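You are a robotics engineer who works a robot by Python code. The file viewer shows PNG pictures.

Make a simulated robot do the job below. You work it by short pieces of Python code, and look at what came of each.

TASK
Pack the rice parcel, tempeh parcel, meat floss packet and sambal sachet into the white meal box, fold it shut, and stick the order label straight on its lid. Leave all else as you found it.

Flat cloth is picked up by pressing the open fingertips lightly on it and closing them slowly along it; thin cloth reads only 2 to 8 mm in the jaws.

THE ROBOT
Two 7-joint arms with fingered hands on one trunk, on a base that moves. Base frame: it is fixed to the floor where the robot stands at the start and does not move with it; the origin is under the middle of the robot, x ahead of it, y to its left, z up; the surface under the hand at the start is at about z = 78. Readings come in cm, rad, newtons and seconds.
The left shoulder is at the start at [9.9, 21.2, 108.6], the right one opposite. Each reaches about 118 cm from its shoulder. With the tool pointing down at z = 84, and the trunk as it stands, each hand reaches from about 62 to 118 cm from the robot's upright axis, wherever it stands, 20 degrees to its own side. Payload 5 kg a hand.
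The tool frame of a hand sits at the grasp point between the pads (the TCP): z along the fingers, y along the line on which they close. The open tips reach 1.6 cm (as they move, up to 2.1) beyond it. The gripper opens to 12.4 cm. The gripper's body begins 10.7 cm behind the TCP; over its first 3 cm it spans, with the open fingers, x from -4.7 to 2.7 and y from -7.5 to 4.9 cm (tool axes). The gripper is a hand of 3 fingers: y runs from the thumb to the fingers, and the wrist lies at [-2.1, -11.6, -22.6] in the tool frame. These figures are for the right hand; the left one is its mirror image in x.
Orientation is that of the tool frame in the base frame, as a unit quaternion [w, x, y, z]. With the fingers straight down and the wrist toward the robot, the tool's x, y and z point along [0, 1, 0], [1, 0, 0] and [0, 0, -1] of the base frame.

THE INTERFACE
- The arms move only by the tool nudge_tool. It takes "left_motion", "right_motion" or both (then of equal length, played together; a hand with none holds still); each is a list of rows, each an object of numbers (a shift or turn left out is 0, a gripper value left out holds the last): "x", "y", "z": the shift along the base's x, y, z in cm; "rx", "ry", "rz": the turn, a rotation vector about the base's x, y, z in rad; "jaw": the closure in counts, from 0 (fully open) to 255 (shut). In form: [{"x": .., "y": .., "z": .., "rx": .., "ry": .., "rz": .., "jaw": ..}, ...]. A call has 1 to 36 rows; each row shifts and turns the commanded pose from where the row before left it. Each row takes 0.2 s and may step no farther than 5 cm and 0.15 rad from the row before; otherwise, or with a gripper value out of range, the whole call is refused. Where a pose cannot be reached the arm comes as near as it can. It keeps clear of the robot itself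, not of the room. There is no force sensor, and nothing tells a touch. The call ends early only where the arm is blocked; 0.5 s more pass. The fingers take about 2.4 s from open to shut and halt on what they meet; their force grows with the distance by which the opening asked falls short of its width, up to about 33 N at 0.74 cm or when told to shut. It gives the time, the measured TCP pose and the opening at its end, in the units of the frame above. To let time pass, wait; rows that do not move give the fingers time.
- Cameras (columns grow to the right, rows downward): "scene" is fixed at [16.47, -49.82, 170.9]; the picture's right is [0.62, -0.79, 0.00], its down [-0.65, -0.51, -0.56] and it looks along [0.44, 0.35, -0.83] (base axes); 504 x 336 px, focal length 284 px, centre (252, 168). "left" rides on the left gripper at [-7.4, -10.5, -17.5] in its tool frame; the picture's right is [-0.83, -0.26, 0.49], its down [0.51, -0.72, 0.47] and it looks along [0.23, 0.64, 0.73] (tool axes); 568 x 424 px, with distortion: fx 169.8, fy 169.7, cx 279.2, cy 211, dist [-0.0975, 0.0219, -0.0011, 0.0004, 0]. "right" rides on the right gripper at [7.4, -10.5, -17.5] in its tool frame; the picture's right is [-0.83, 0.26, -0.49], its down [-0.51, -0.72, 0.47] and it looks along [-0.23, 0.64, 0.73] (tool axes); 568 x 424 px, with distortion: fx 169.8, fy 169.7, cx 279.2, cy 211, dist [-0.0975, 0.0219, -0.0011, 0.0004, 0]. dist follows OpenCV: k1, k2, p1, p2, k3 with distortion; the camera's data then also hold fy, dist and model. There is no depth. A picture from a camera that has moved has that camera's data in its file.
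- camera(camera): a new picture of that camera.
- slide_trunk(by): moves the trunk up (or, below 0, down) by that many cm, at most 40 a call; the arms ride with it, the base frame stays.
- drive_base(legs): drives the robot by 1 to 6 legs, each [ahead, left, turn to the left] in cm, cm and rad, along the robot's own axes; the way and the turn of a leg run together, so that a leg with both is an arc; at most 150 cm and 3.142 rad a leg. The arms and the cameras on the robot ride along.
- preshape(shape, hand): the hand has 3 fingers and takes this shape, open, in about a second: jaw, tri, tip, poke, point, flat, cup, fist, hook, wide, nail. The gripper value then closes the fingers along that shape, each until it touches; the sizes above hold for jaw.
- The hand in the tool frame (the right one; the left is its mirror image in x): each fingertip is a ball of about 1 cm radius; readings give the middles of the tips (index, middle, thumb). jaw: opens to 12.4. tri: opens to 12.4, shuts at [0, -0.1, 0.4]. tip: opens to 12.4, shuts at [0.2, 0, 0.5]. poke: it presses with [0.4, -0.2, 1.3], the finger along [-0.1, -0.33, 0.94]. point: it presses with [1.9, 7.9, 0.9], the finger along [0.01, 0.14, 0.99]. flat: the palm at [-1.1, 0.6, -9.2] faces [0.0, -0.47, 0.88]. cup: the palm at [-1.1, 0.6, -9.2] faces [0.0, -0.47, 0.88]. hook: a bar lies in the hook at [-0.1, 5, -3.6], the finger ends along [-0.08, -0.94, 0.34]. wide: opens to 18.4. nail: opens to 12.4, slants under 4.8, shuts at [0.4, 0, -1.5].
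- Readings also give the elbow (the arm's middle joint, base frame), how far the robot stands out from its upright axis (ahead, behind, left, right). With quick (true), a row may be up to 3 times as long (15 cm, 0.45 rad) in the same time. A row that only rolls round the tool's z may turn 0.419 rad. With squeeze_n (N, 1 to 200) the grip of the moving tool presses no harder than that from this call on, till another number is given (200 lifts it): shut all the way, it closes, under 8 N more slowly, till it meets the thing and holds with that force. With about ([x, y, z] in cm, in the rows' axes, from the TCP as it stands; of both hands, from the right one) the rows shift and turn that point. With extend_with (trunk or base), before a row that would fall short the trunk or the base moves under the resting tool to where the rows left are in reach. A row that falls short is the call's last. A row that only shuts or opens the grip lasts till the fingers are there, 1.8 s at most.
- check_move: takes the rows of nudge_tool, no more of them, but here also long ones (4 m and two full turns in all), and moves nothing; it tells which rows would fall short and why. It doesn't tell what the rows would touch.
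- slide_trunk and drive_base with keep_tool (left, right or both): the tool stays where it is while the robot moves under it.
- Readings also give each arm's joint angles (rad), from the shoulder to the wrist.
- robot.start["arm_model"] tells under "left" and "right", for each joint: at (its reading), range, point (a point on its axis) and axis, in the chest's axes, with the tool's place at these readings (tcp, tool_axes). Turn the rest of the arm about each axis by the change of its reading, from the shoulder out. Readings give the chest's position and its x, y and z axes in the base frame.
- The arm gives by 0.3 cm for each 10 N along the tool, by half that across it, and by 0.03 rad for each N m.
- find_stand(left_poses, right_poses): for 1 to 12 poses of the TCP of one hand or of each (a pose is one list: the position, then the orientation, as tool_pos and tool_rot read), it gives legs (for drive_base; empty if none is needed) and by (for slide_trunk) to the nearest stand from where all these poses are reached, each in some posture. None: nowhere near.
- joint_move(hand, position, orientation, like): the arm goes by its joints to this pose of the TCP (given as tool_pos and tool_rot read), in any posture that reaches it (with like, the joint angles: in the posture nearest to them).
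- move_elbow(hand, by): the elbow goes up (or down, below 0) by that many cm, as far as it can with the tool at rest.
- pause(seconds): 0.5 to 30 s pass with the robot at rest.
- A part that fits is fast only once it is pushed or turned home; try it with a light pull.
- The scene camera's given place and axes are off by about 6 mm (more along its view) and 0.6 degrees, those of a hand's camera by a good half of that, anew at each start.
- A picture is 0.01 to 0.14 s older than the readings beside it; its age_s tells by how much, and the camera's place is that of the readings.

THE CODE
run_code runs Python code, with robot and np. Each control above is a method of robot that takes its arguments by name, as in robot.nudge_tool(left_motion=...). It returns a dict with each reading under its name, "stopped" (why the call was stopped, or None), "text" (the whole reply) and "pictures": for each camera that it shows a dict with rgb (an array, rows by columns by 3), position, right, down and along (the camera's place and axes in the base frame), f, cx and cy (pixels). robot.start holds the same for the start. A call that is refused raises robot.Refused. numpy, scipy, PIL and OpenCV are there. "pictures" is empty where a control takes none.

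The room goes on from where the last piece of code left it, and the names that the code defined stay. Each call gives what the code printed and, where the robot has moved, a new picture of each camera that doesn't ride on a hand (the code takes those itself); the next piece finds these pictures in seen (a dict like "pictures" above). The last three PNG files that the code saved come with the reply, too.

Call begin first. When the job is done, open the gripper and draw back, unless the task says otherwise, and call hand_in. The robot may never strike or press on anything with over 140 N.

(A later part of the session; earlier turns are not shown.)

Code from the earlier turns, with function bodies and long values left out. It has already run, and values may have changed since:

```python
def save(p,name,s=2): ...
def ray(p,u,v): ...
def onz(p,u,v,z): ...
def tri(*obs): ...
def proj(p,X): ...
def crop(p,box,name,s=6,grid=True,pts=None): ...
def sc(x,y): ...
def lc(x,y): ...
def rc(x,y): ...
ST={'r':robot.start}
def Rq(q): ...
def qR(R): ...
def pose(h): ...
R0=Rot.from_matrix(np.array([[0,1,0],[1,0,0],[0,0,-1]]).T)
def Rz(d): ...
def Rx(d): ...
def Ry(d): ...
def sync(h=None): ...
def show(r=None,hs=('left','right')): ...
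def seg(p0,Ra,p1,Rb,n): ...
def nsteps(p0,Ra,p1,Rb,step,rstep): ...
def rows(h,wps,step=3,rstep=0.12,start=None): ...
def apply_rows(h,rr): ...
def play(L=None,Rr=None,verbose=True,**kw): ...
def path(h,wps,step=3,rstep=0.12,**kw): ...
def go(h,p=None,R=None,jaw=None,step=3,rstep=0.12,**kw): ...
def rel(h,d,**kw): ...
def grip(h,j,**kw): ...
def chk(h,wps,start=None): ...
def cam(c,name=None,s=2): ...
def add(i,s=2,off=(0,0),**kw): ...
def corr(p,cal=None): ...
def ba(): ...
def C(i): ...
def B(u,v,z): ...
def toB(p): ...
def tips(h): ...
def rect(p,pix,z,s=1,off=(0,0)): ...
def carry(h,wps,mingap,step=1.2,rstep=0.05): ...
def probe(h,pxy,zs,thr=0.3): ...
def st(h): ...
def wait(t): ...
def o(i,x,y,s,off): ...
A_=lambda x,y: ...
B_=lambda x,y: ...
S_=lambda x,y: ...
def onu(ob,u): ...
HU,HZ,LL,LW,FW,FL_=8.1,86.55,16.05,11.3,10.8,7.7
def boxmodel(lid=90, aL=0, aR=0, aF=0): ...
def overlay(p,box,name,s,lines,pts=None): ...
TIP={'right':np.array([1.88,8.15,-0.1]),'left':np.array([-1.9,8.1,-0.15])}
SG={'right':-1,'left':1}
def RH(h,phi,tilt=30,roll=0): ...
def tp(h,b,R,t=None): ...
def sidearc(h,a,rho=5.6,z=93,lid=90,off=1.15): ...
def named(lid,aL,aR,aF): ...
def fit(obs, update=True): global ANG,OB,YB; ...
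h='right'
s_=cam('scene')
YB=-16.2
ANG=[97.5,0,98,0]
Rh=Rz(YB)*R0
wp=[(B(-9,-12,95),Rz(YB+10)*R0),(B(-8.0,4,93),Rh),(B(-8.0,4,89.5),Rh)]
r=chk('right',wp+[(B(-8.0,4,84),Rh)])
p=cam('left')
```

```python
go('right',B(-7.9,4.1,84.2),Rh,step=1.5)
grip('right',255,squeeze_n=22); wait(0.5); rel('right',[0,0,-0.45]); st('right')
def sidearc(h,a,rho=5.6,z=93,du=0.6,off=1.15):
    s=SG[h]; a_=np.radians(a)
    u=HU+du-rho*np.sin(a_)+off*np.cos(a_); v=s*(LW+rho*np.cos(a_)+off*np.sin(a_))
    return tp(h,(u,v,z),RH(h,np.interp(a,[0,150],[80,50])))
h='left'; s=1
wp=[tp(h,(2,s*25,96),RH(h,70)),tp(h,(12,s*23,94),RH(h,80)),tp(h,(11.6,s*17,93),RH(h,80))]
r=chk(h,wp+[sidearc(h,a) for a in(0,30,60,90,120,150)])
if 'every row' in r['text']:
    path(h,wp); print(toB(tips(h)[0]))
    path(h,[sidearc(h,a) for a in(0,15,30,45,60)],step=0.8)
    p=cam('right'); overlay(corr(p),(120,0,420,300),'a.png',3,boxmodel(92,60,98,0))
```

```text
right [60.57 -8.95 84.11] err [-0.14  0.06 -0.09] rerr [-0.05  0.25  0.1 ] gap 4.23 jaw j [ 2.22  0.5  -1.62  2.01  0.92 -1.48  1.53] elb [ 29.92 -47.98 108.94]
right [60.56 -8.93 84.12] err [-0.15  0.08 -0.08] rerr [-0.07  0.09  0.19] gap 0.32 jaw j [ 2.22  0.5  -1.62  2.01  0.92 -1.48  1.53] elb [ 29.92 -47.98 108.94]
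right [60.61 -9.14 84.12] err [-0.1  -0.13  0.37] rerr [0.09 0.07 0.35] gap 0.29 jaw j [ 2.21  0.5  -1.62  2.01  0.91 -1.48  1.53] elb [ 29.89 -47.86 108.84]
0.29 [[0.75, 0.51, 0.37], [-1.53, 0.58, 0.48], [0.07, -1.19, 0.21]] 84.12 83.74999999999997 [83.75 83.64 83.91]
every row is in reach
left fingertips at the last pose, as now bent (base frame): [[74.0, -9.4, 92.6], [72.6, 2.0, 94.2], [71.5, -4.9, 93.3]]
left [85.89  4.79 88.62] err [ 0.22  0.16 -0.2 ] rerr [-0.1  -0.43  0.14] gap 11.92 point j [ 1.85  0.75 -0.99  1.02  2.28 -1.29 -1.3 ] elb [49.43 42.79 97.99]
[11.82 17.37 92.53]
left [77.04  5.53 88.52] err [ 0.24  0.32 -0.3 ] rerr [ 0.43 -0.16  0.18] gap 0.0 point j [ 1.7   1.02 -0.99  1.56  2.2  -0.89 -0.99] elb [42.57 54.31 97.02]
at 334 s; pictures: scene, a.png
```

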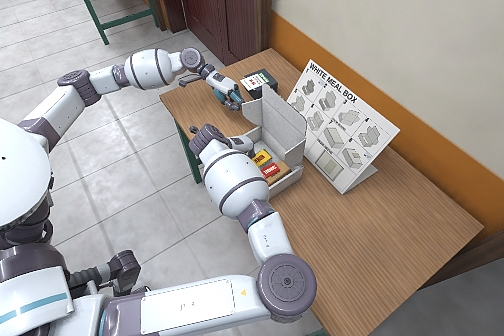

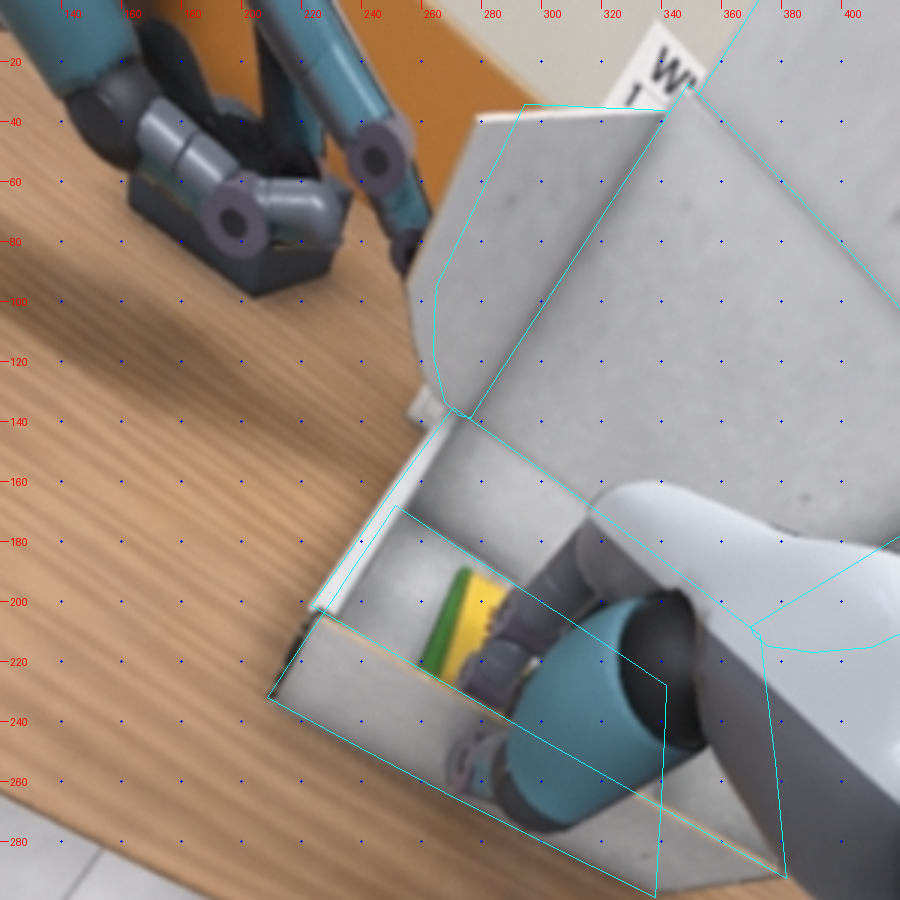

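```python
path(h,[sidearc(h,a,du=0.3) for a in(75,90,105,120,138)],step=0.9); print(toB(tips(h)[0])); wait(2)
p=cam('right'); overlay(corr(p),(120,0,460,300),'a.png',3,boxmodel(95,135,98,0))
path(h,[sidearc(h,a) for a in(120,105,90,75,60,50)],step=1.0); wait(1.0)
p=cam('right'); overlay(corr(p),(200,0,420,230),'b.png',5,boxmodel(95,90,98,0))
s_=cam('scene'); overlay(corr(s_),(220,60,350,210),'c.png',7,boxmodel(95,90,98,0)); print(p['id'],s_['id'])
```

```text
left [72.41 -1.44 88.67] err [ 0.17  0.02 -0.15] rerr [ 0.07 -0.22  0.02] gap 11.94 point j [ 1.81  1.08 -1.22  1.87  1.68 -0.48 -0.31] elb [ 42.08  56.   100.26]
[ 3.82  8.17 92.56]
left [78.19  5.74 88.59] err [ 0.26  0.12 -0.23] rerr [ 0.09  0.07 -0.02] gap 11.91 point j [ 1.73  0.99 -1.01  1.49  2.25 -0.94 -1.06] elb [43.44 53.4  97.26]
86 87
at 343 s; pictures: scene, a.png, b.png, c.png
```

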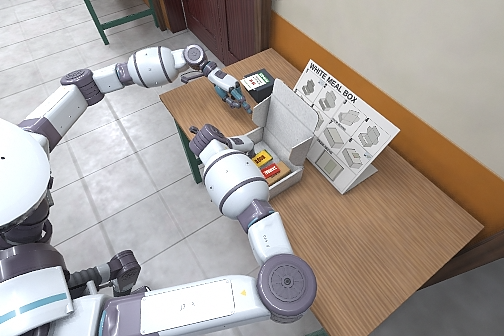

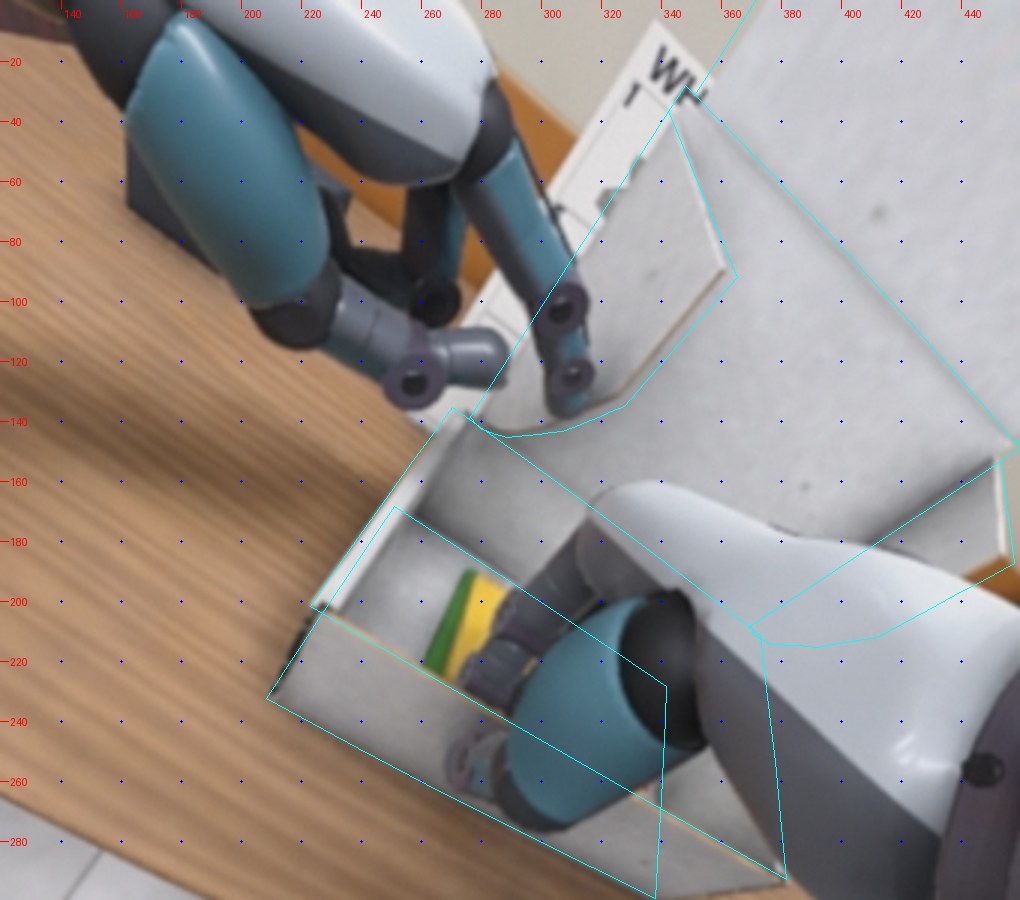

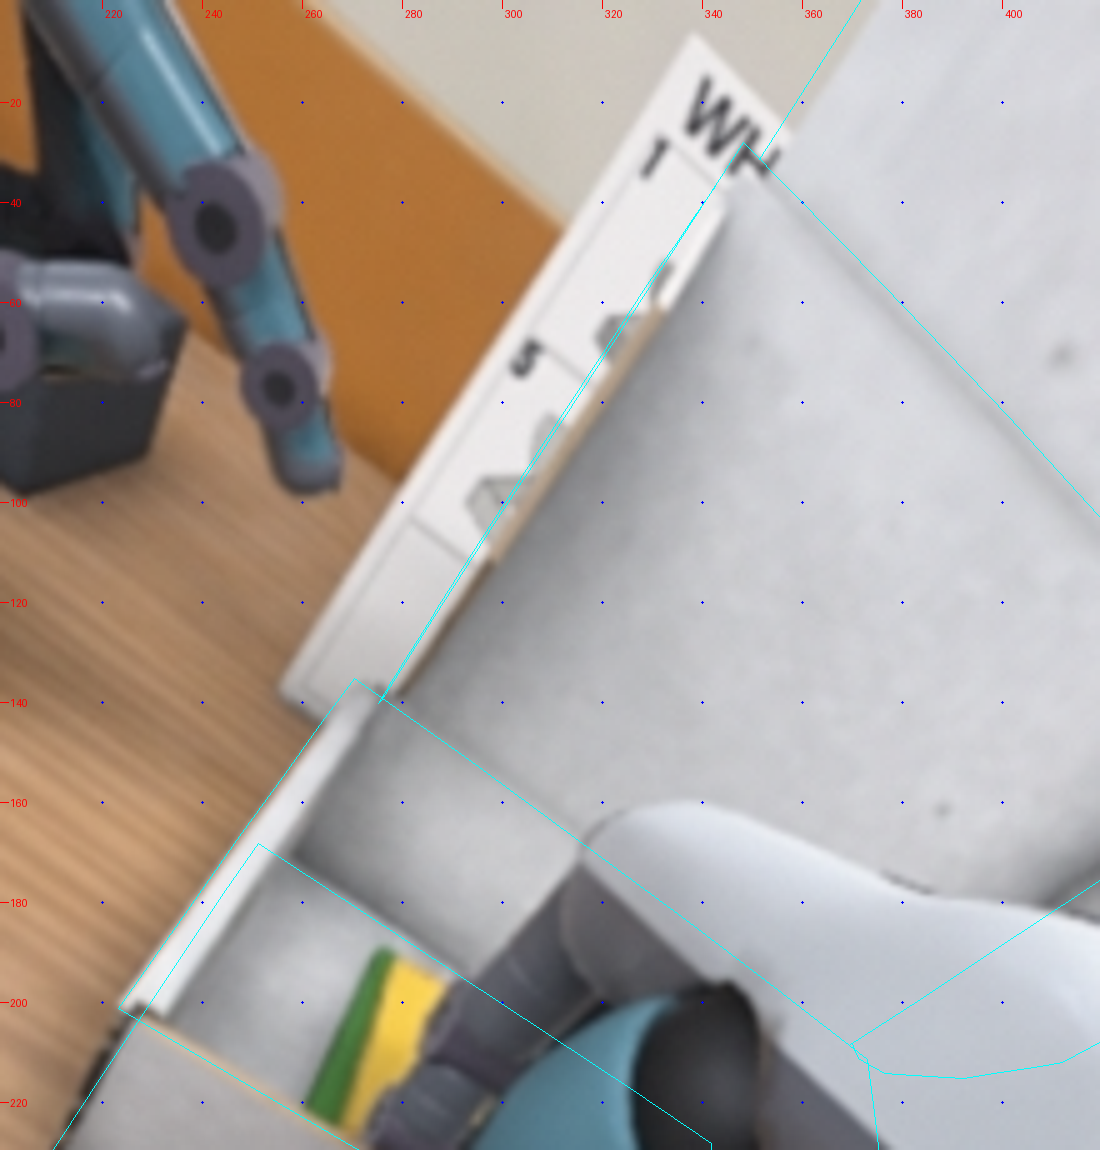

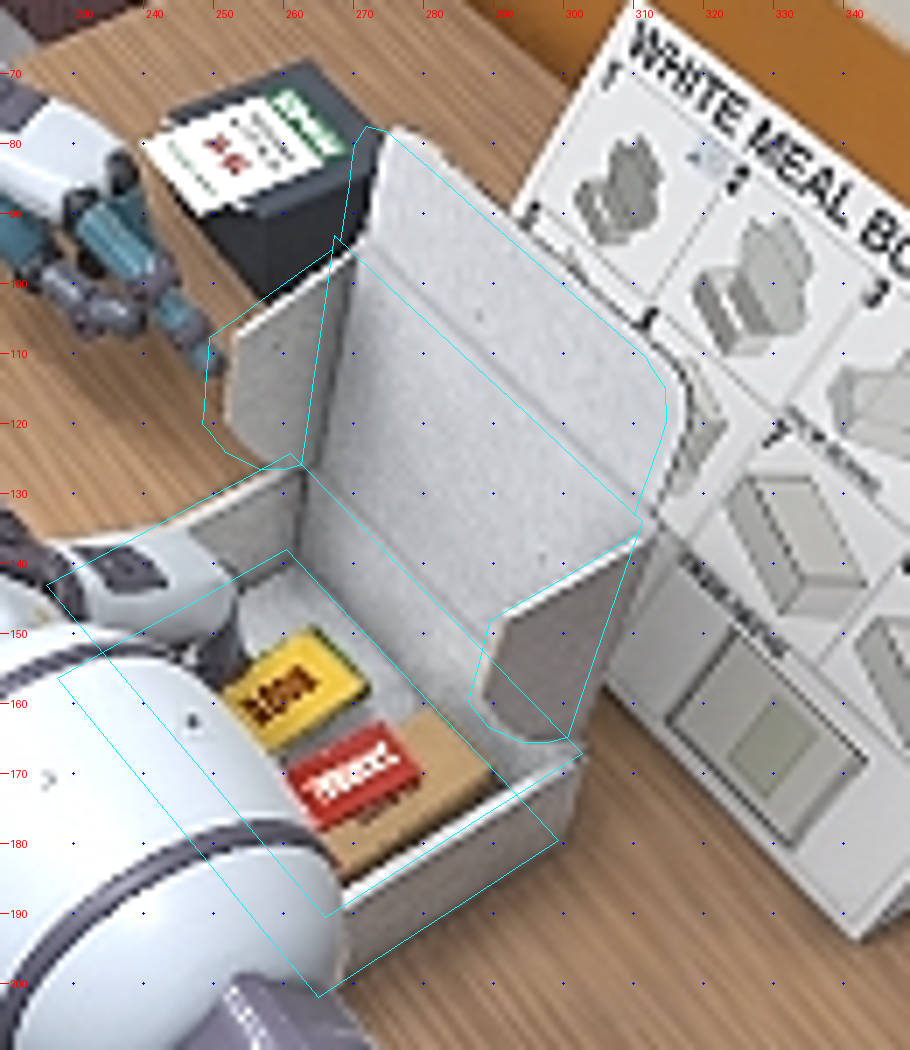

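```python
ANG=[97,92,98,0]
fit([(86,5,(200,0),dict(tipL=(660,312),sfL=(722,207),spot1=(1062,355),spot2=(942,809),FL=(122,1008),BL=(352,690))),
     (87,7,(220,60),dict(tipL=(234,338),sfL=(355,250),tipR=(498,622),sfR=(643,537),spot1=(480,315),spot2=(543,558),cL=(388,132),cR=(685,372),BR=(580,750)))])
def lidpt(th,aF,rho,off,v):
    t=np.radians(th); e=np.array([-np.cos(t),0,np.sin(t)]); n=np.array([-np.sin(t),0,-np.cos(t)]); a=np.radians(aF)
    d=e*np.cos(a)+n*np.sin(a); m=e*np.sin(a)-n*np.cos(a)
    return np.array([HU,v,HZ])+e*LL+d*rho+m*off
h='left'; Rf=RH(h,75,15)
top=lidpt(ANG[0],ANG[3],7.7,0,5); print(top)
wp=[tp(h,(6,22,104),RH(h,70,20)),tp(h,(13,18,113),Rf),tp(h,top+[2.5,0,2.0],Rf),tp(h,top+[1.6,0,0.8],Rf)]
r=chk(h,wp+[tp(h,lidpt(92,a,7.2,1.15,5),Rf) for a in(45,90,115)])
if 'every row' in r['text']:
    path(h,wp,step=2.5); print(toB(tips(h)[0]))
    p=cam('right','a.png'); p=cam('left'); overlay(corr(p),(180,100,420,340),'b.png',4,boxmodel(*ANG))
```

```text
centre [ 67.23 -15.32] yaw -16.4 lid,aL,aR,aF [96.12 92.92 96.88 -5.78] rms 1.14
[ 11.4    5.   110.04]
every row is in reach
left fingertips at the last pose, as now bent (base frame): [[70.4, -10.5, 100.5], [73.9, -0.4, 104.9], [70.1, -5.7, 102.5]]
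left [ 83.29  -6.22 108.4 ] err [ 0.1   0.23 -0.2 ] rerr [ 0.05 -0.17  0.11] gap 11.91 point j [ 2.22  0.61 -1.13  1.1   2.02 -1.33 -0.79] elb [ 52.93  35.82 110.73]
[ 12.96   5.51 110.43]
at 347 s; pictures: scene, a.png, b.png
```

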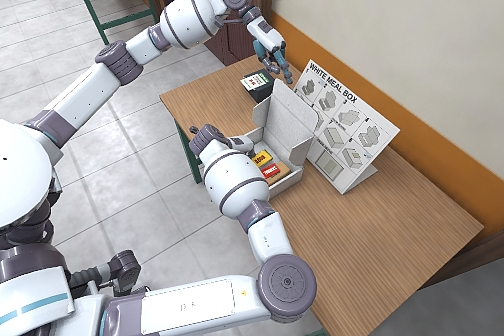

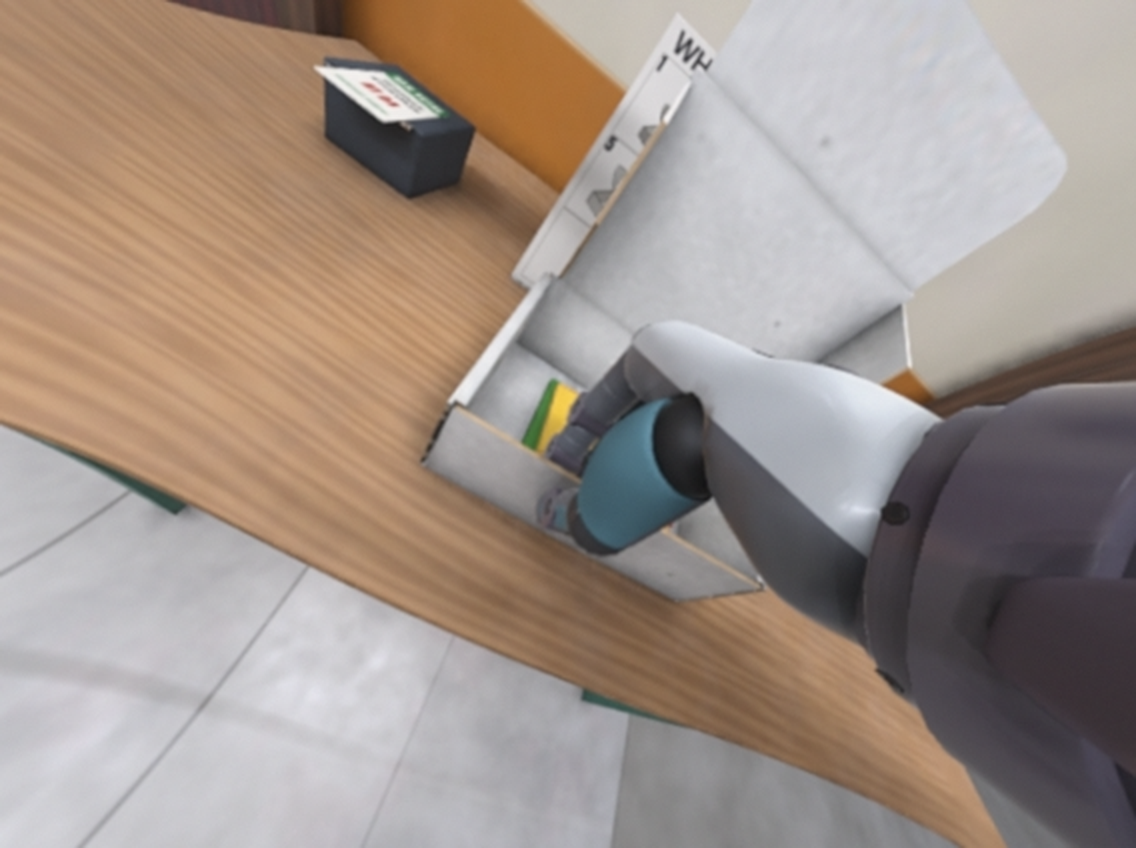

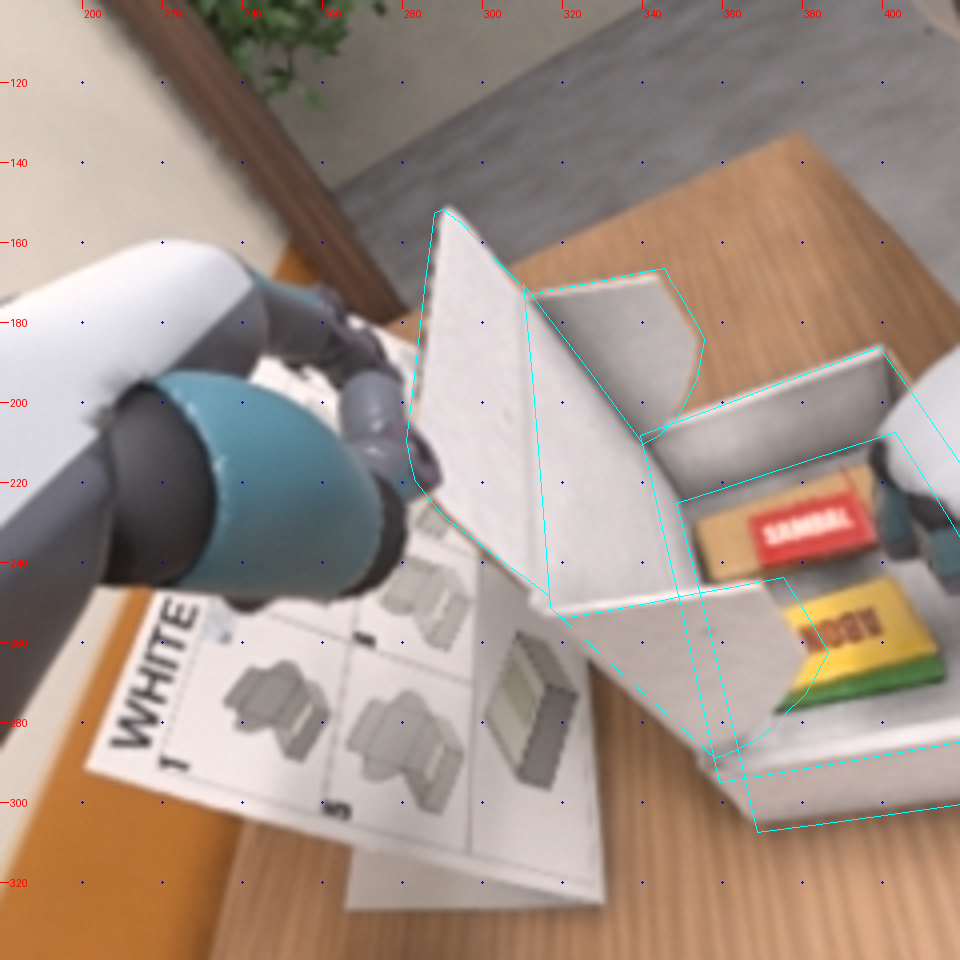

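```python
sync('left'); TIP['left']=np.array(ST['r']['left_fingertips'][0]); print(TIP['left'])
path(h,[tp(h,(12.6,5,110.9),Rf),tp(h,(8.0,5,110.85),Rf)],step=0.7); print(toB(tips(h)[0]))
p=cam('left'); overlay(corr(p),(220,120,400,300),'a.png',5,boxmodel(91,93,97,10))
path(h,[tp(h,(6.5,5,110.2),Rf),tp(h,(4.6,5,109.2),Rf)],step=0.5); print(toB(tips(h)[0]))
p=cam('left'); overlay(corr(p),(220,120,400,300),'b.png',5,boxmodel(94,93,97,45))
p=cam('right','c.png')
```

```text
[-1.91  7.78 -0.03]
left [ 78.66  -5.46 108.87] err [ 0.26 -0.14  0.06] rerr [-0.06 -0.16  0.11] gap 11.91 point j [ 2.18  0.7  -1.11  1.3   2.   -1.29 -0.69] elb [ 51.97  40.08 109.45]
[  8.3    4.94 110.91]
left [ 75.1   -4.32 107.13] err [-0.04  0.04 -0.03] rerr [-0.06 -0.05  0.09] gap 11.91 point j [ 2.15  0.78 -1.11  1.44  2.   -1.24 -0.64] elb [ 50.7   43.3  108.44]
[  4.56   5.03 109.18]
at 352 s; pictures: scene, a.png, b.png, c.png
```

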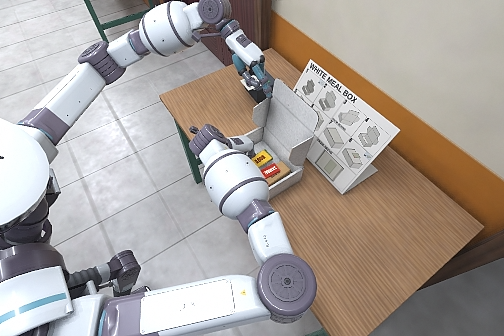

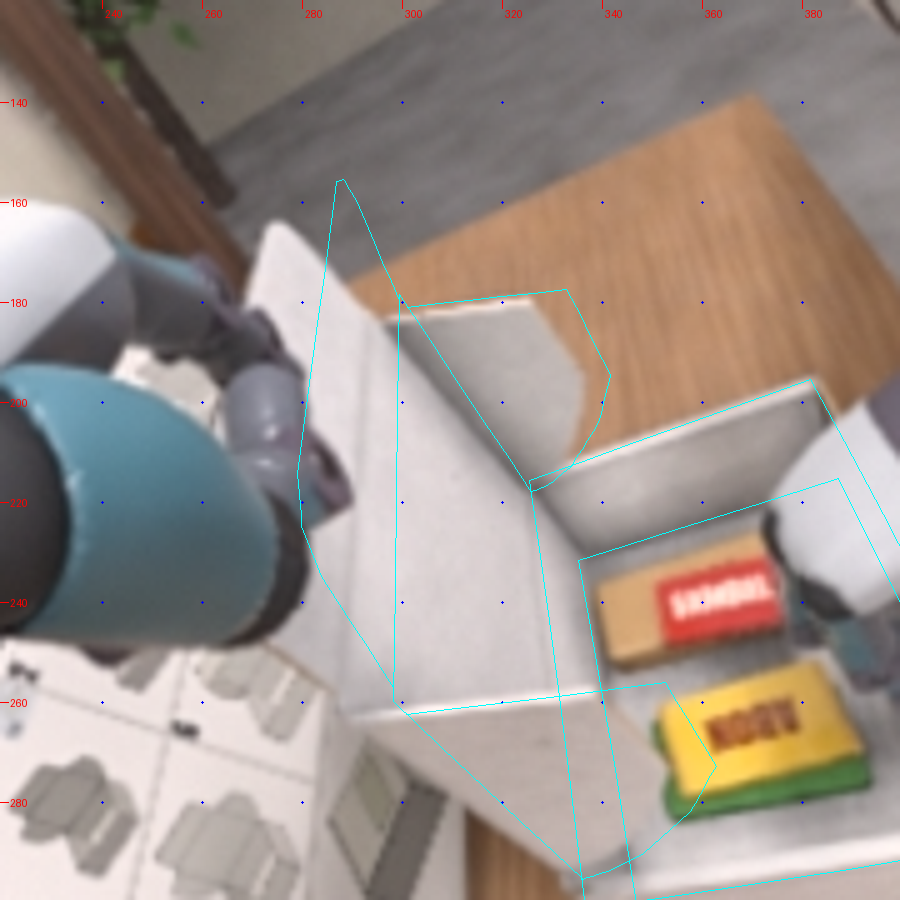

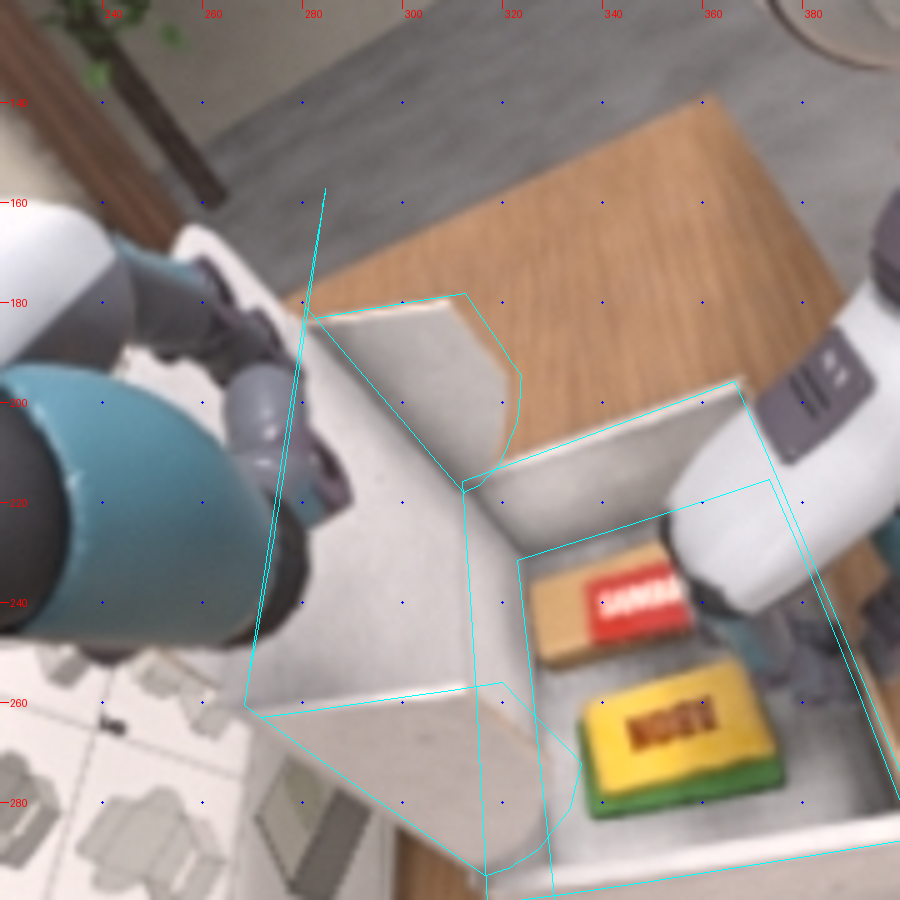

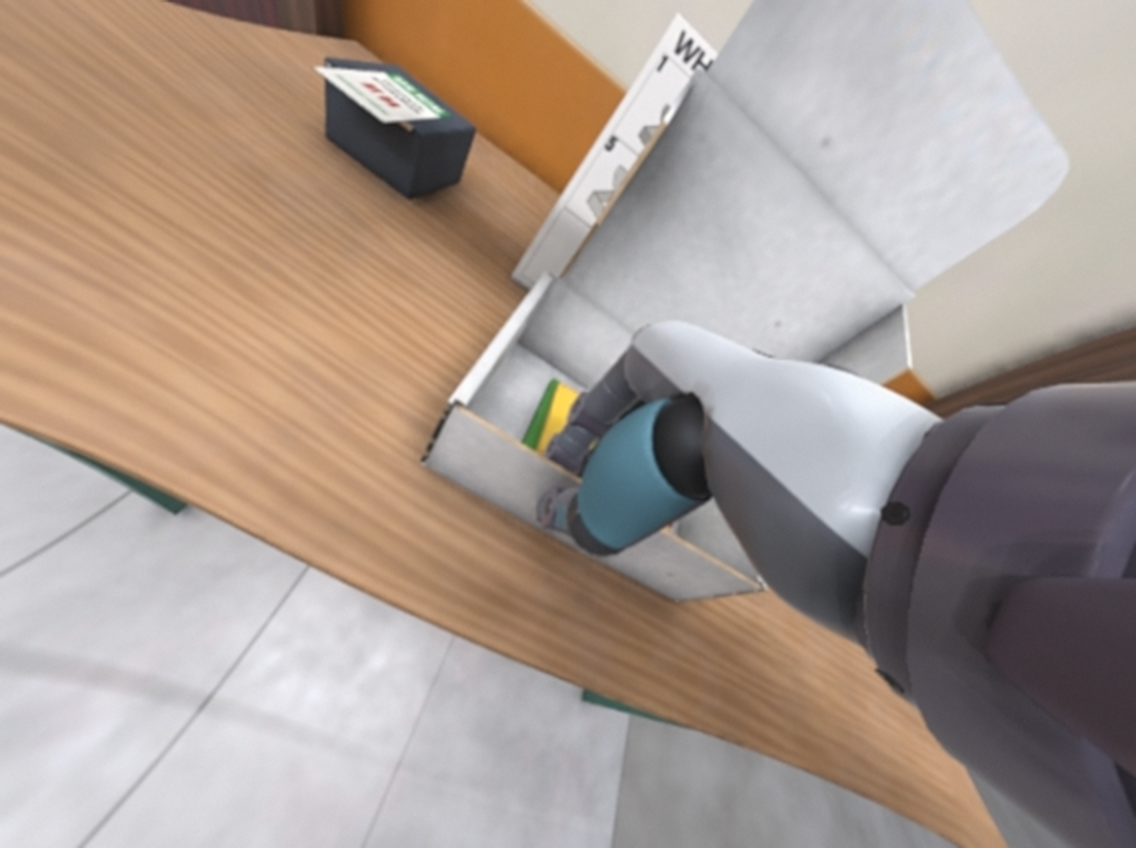

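```python
path(h,[tp(h,(5,5,113),Rf),tp(h,(13.2,5,113),Rf),tp(h,(13.2,5,110.35),Rf)],step=2)
path(h,[tp(h,(8.0,5,110.35),Rf)],step=0.7); print(toB(tips(h)[0]))
p=cam('left'); overlay(corr(p),(220,120,400,300),'a.png',5,boxmodel(91,93,97,10))
```

```text
left [ 83.5   -6.74 108.37] err [0.11 0.04 0.06] rerr [-0.06 -0.05  0.09] gap 11.91 point j [ 2.21  0.6  -1.13  1.08  2.02 -1.33 -0.8 ] elb [ 53.3   35.56 110.65]
left [ 78.57  -5.4  108.38] err [ 0.17 -0.08  0.07] rerr [-0.06 -0.04  0.21] gap 0.01 point j [ 2.19  0.71 -1.12  1.3   2.01 -1.27 -0.69] elb [ 51.95  40.43 109.79]
[  8.21   4.97 110.43]
at 356 s; pictures: scene, a.png
```

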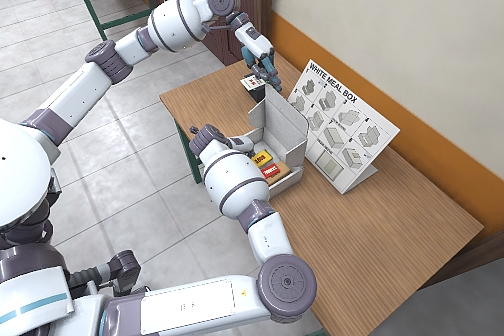

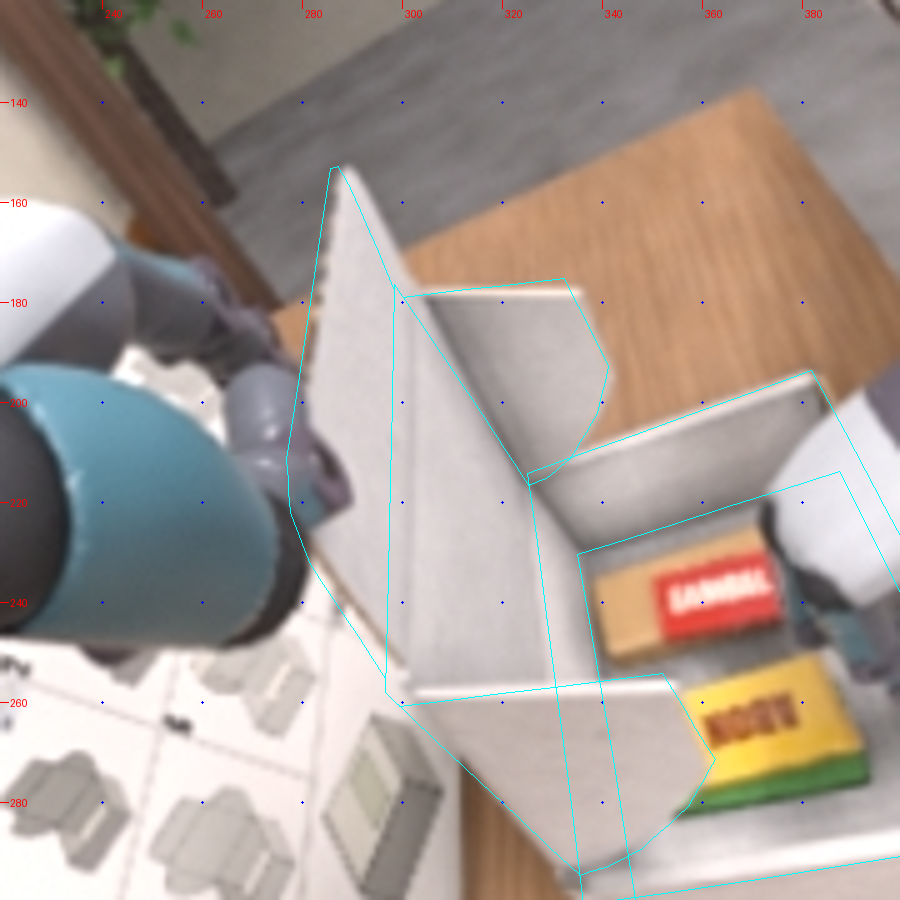

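```python
path(h,[tp(h,(7.3,5,110.7),Rf)],step=0.4); print(toB(tips(h)[0]))
p=cam('left'); overlay(corr(p),(220,120,400,300),'a.png',5,boxmodel(88,93,97,8))
path(h,[tp(h,(6.6,5,110.1),Rf),tp(h,(5.6,5,109.4),Rf)],step=0.35); print(toB(tips(h)[0]))
p=cam('left'); overlay(corr(p),(220,120,400,300),'b.png',5,boxmodel(94,93,97,40))
```

```text
left [ 77.89  -5.14 108.76] err [ 0.16 -0.02  0.1 ] rerr [-0.06 -0.04  0.21] gap 11.89 point j [ 2.19  0.72 -1.12  1.32  2.01 -1.28 -0.67] elb [ 51.9   40.8  109.77]
[  7.49   5.04 110.9 ]
left [ 76.36  -4.63 107.42] err [0.26 0.01 0.06] rerr [-0.06 -0.04  0.21] gap 11.89 point j [ 2.16  0.75 -1.11  1.4   2.   -1.25 -0.65] elb [ 51.5   42.48 108.64]
[  5.83   5.14 109.43]
at 359 s; pictures: scene, a.png, b.png
```

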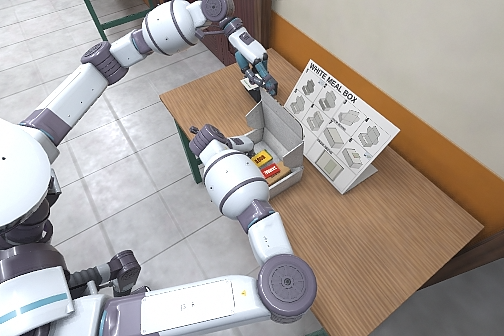

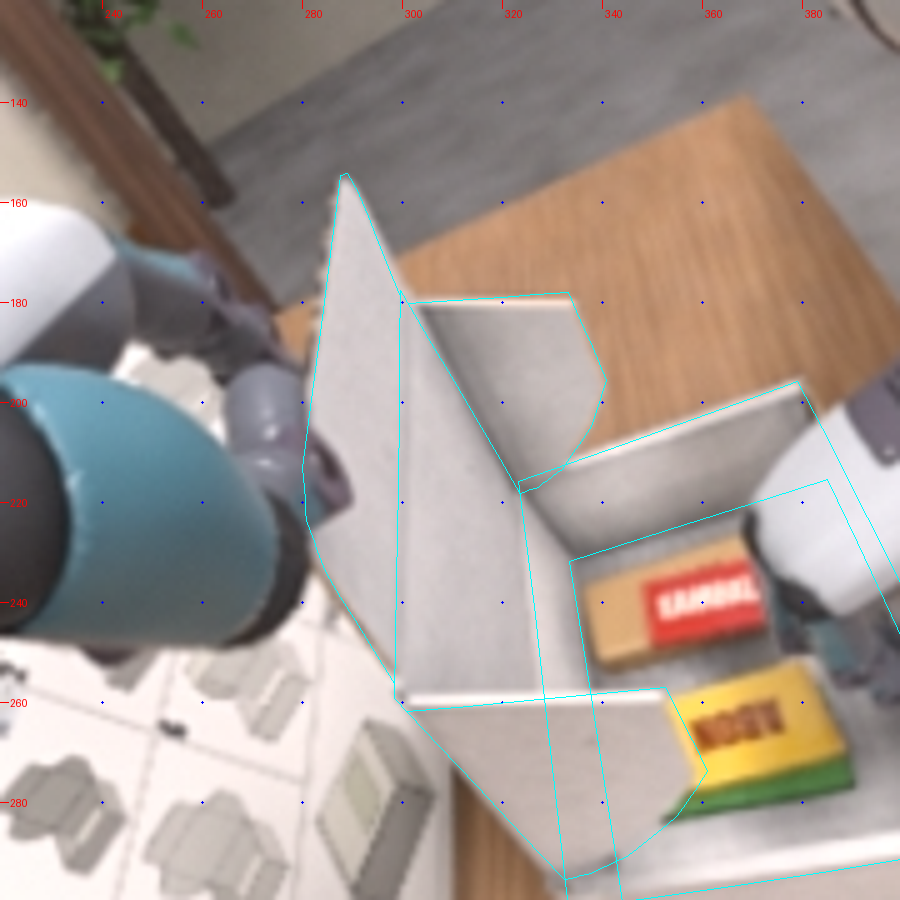

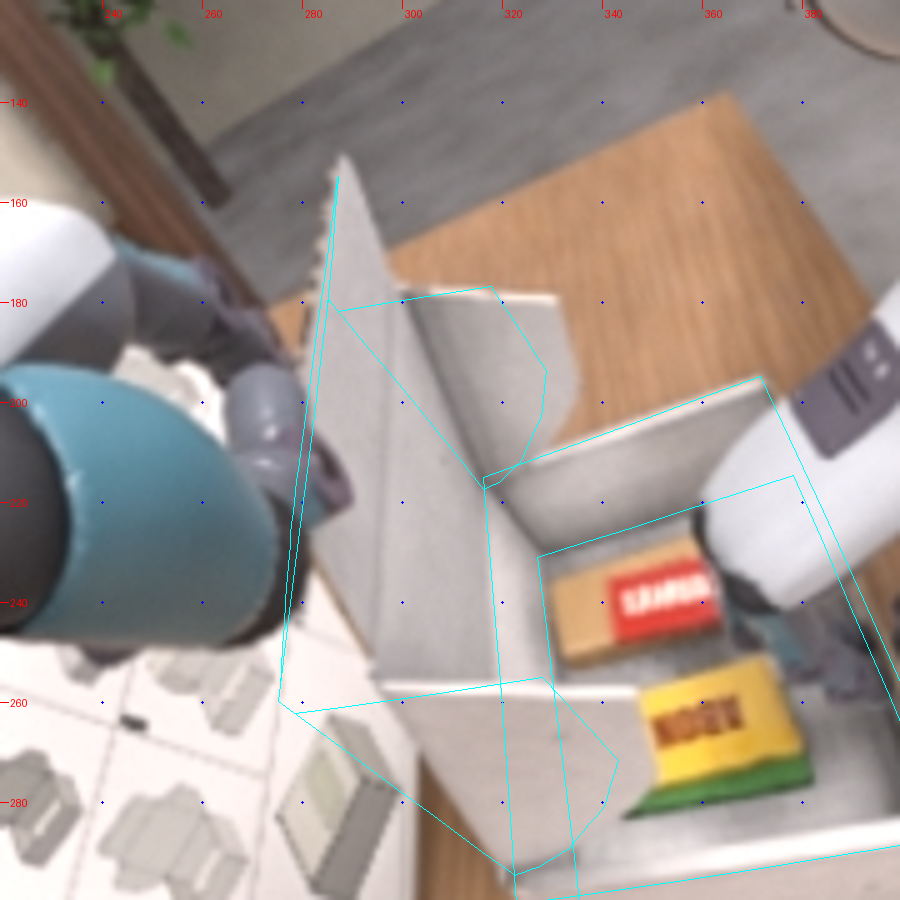

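```python
path(h,[tp(h,(12.5,4,109.2),Rf)],step=1.2)
rel('right',[0,0,0.4],verbose=False); grip('right',175,squeeze_n=200)
path('right',[(B(-8,4,92),None),(B(-14,2,96),Rz(YB+10)*R0*Rx(-30))],step=2.5)
ST['r']=robot.preshape(shape='point',hand='right'); wait(0.5); print(ST['r']['right_fingertips'])
Rsup=RH('right',12,68)
wp=[tp('right',(-2,3,101),Rsup),tp('right',(4,3,100.8),Rsup)]
r=chk('right',wp+[tp('right',(7.5,3,100.8),Rsup),tp('right',(7.5,3,97),Rsup)])
if 'every row' in r['text']:
    path('right',wp,step=2.5)
p=cam('left'); overlay(corr(p),(220,100,440,320),'a.png',5,boxmodel(92,93,97,0))
s_=cam('scene'); overlay(corr(s_),(220,60,350,210),'c.png',7,boxmodel(92,93,97,0)); print(p['id'],s_['id'])
```

```text
left [ 82.66  -7.48 107.3 ] err [0.22 0.06 0.14] rerr [-0.06 -0.05  0.09] gap 0.01 point j [ 2.19  0.61 -1.12  1.12  2.   -1.3  -0.78] elb [ 53.44  36.1  109.68]
right [60.53 -9.05 84.34] err [-0.18 -0.04  0.19] rerr [0.09 0.07 0.19] gap 3.92 jaw j [ 2.21  0.5  -1.62  2.01  0.91 -1.48  1.53] elb [ 29.77 -48.05 109.24]
right [54.15 -9.69 96.25] err [-0.21 -0.23  0.25] rerr [ 0.23 -0.15  0.13] gap 3.94 jaw j [ 2.31  0.65 -1.66  2.42  0.45 -1.54  1.65] elb [ 24.58 -52.86 113.26]
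[[1.89, 7.88, 0.0], [-1.42, -0.93, -6.91], [2.31, 3.67, -3.24]]
every row is in reach
right fingertips at the last pose, as now bent (base frame): [[75.2, -14.7, 96.8], [65.3, -17.2, 91.3], [70.6, -13.9, 94.2]]
right [ 68.83 -15.27  93.45] err [ 0.01 -0.05  0.24] rerr [ 0.01  0.1  -0.14] gap 0.0 point j [ 2.11  0.65 -1.89  2.09 -0.6  -1.35  1.93] elb [ 24.13 -53.03 104.53]
96 97
at 369 s; pictures: scene, a.png, c.png
```

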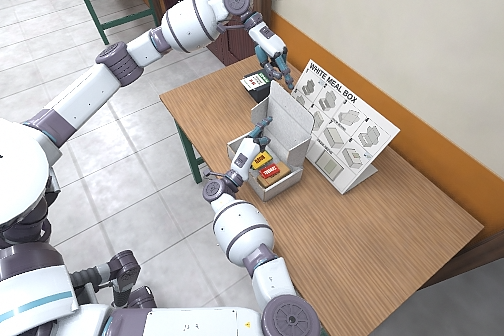

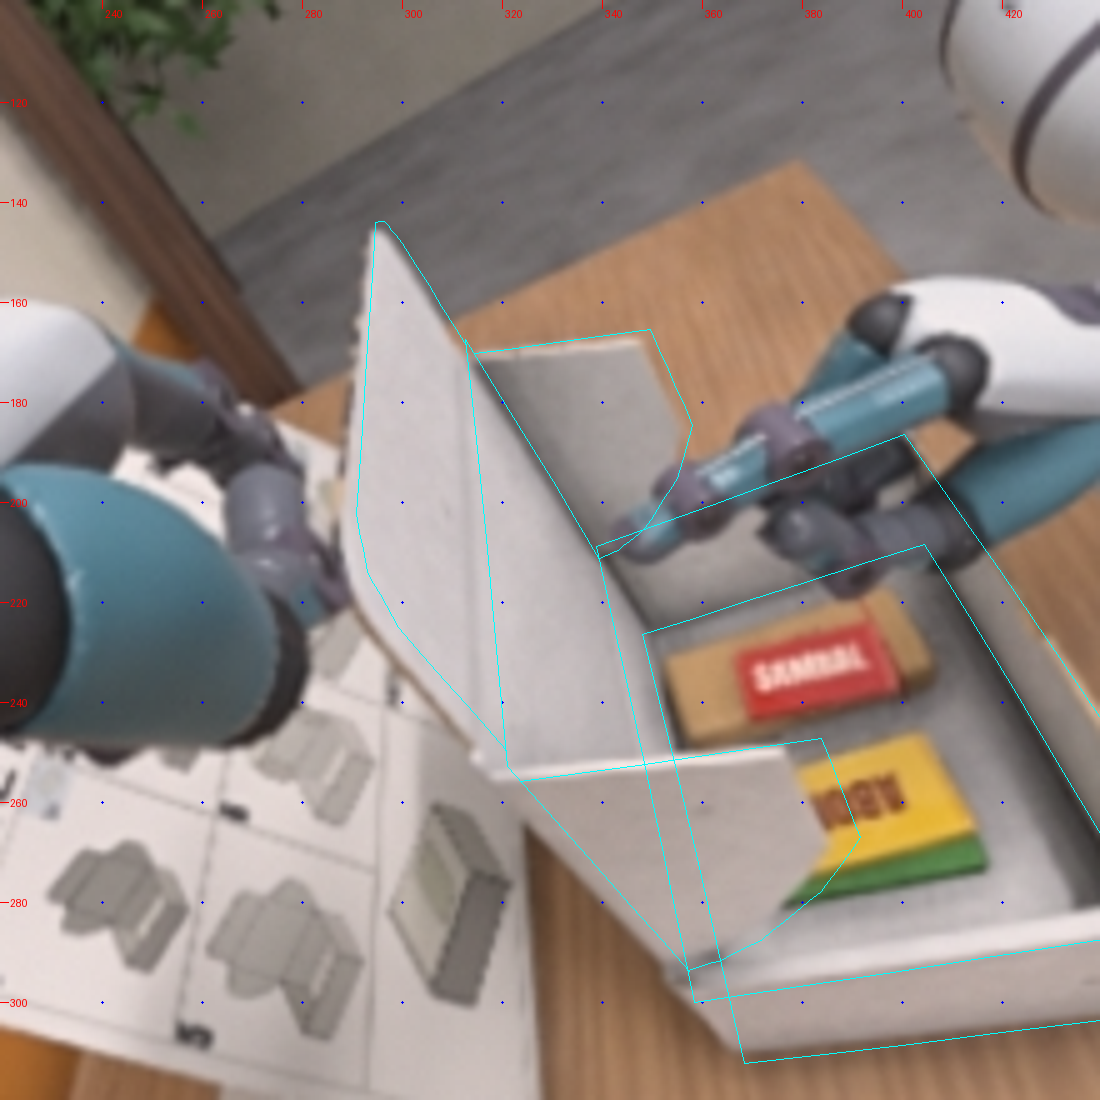

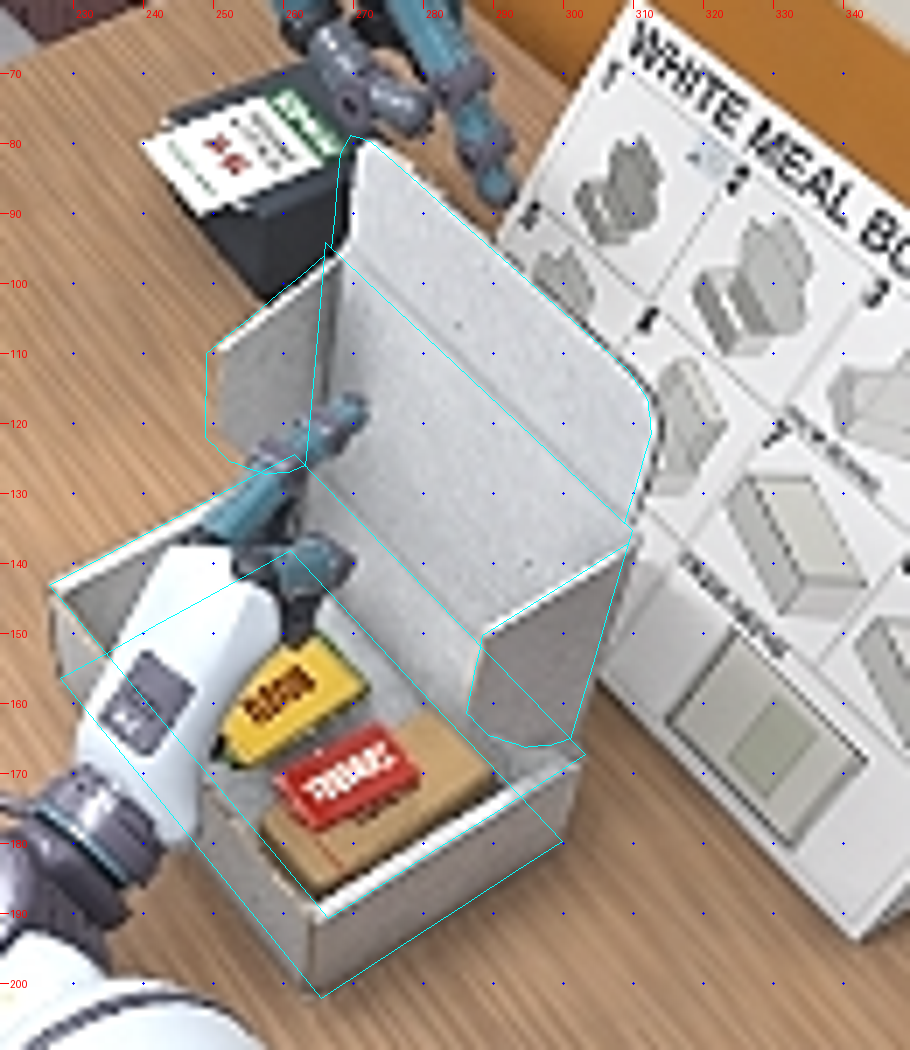

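```python
TIP['right']=np.array(ST['r']['right_fingertips'][0])
go('right',*tp('right',(7.0,3,100.6),Rsup),step=1); print(toB(tips('right')[0]))
Rf=RH('left',86,10)
path('left',[tp('left',(11.5,3,109.4),Rf)]+[tp('left',lidpt(90,a,6.7,1.05,3),Rf) for a in(0,12,25,37,50)],step=0.7); print(toB(tips('left')[0]))
p=cam('left'); overlay(corr(p),(220,100,440,320),'a.png',4,boxmodel(90,93,97,50))
s_=cam('scene'); overlay(corr(s_),(220,60,350,210),'c.png',7,boxmodel(90,93,97,50)); print(p['id'],s_['id'])
```

```text
right [ 71.52 -16.14  93.6 ] err [-0.18 -0.07  0.31] rerr [0.1  0.28 0.02] gap 0.0 point j [ 2.12  0.64 -1.88  2.02 -0.59 -1.3   1.96] elb [ 24.48 -52.65 104.48]
[  6.88   2.88 100.89]
left [ 75.39  -6.26 106.34] err [0.32 0.14 0.01] rerr [-0.24  0.18  0.94] gap 11.9 point j [ 2.16  0.66 -1.11  1.3   2.02 -1.4  -0.79] elb [ 52.51  38.2  109.16]
[  4.09   3.24 107.7 ]
98 99
at 375 s; pictures: scene, a.png, c.png
```

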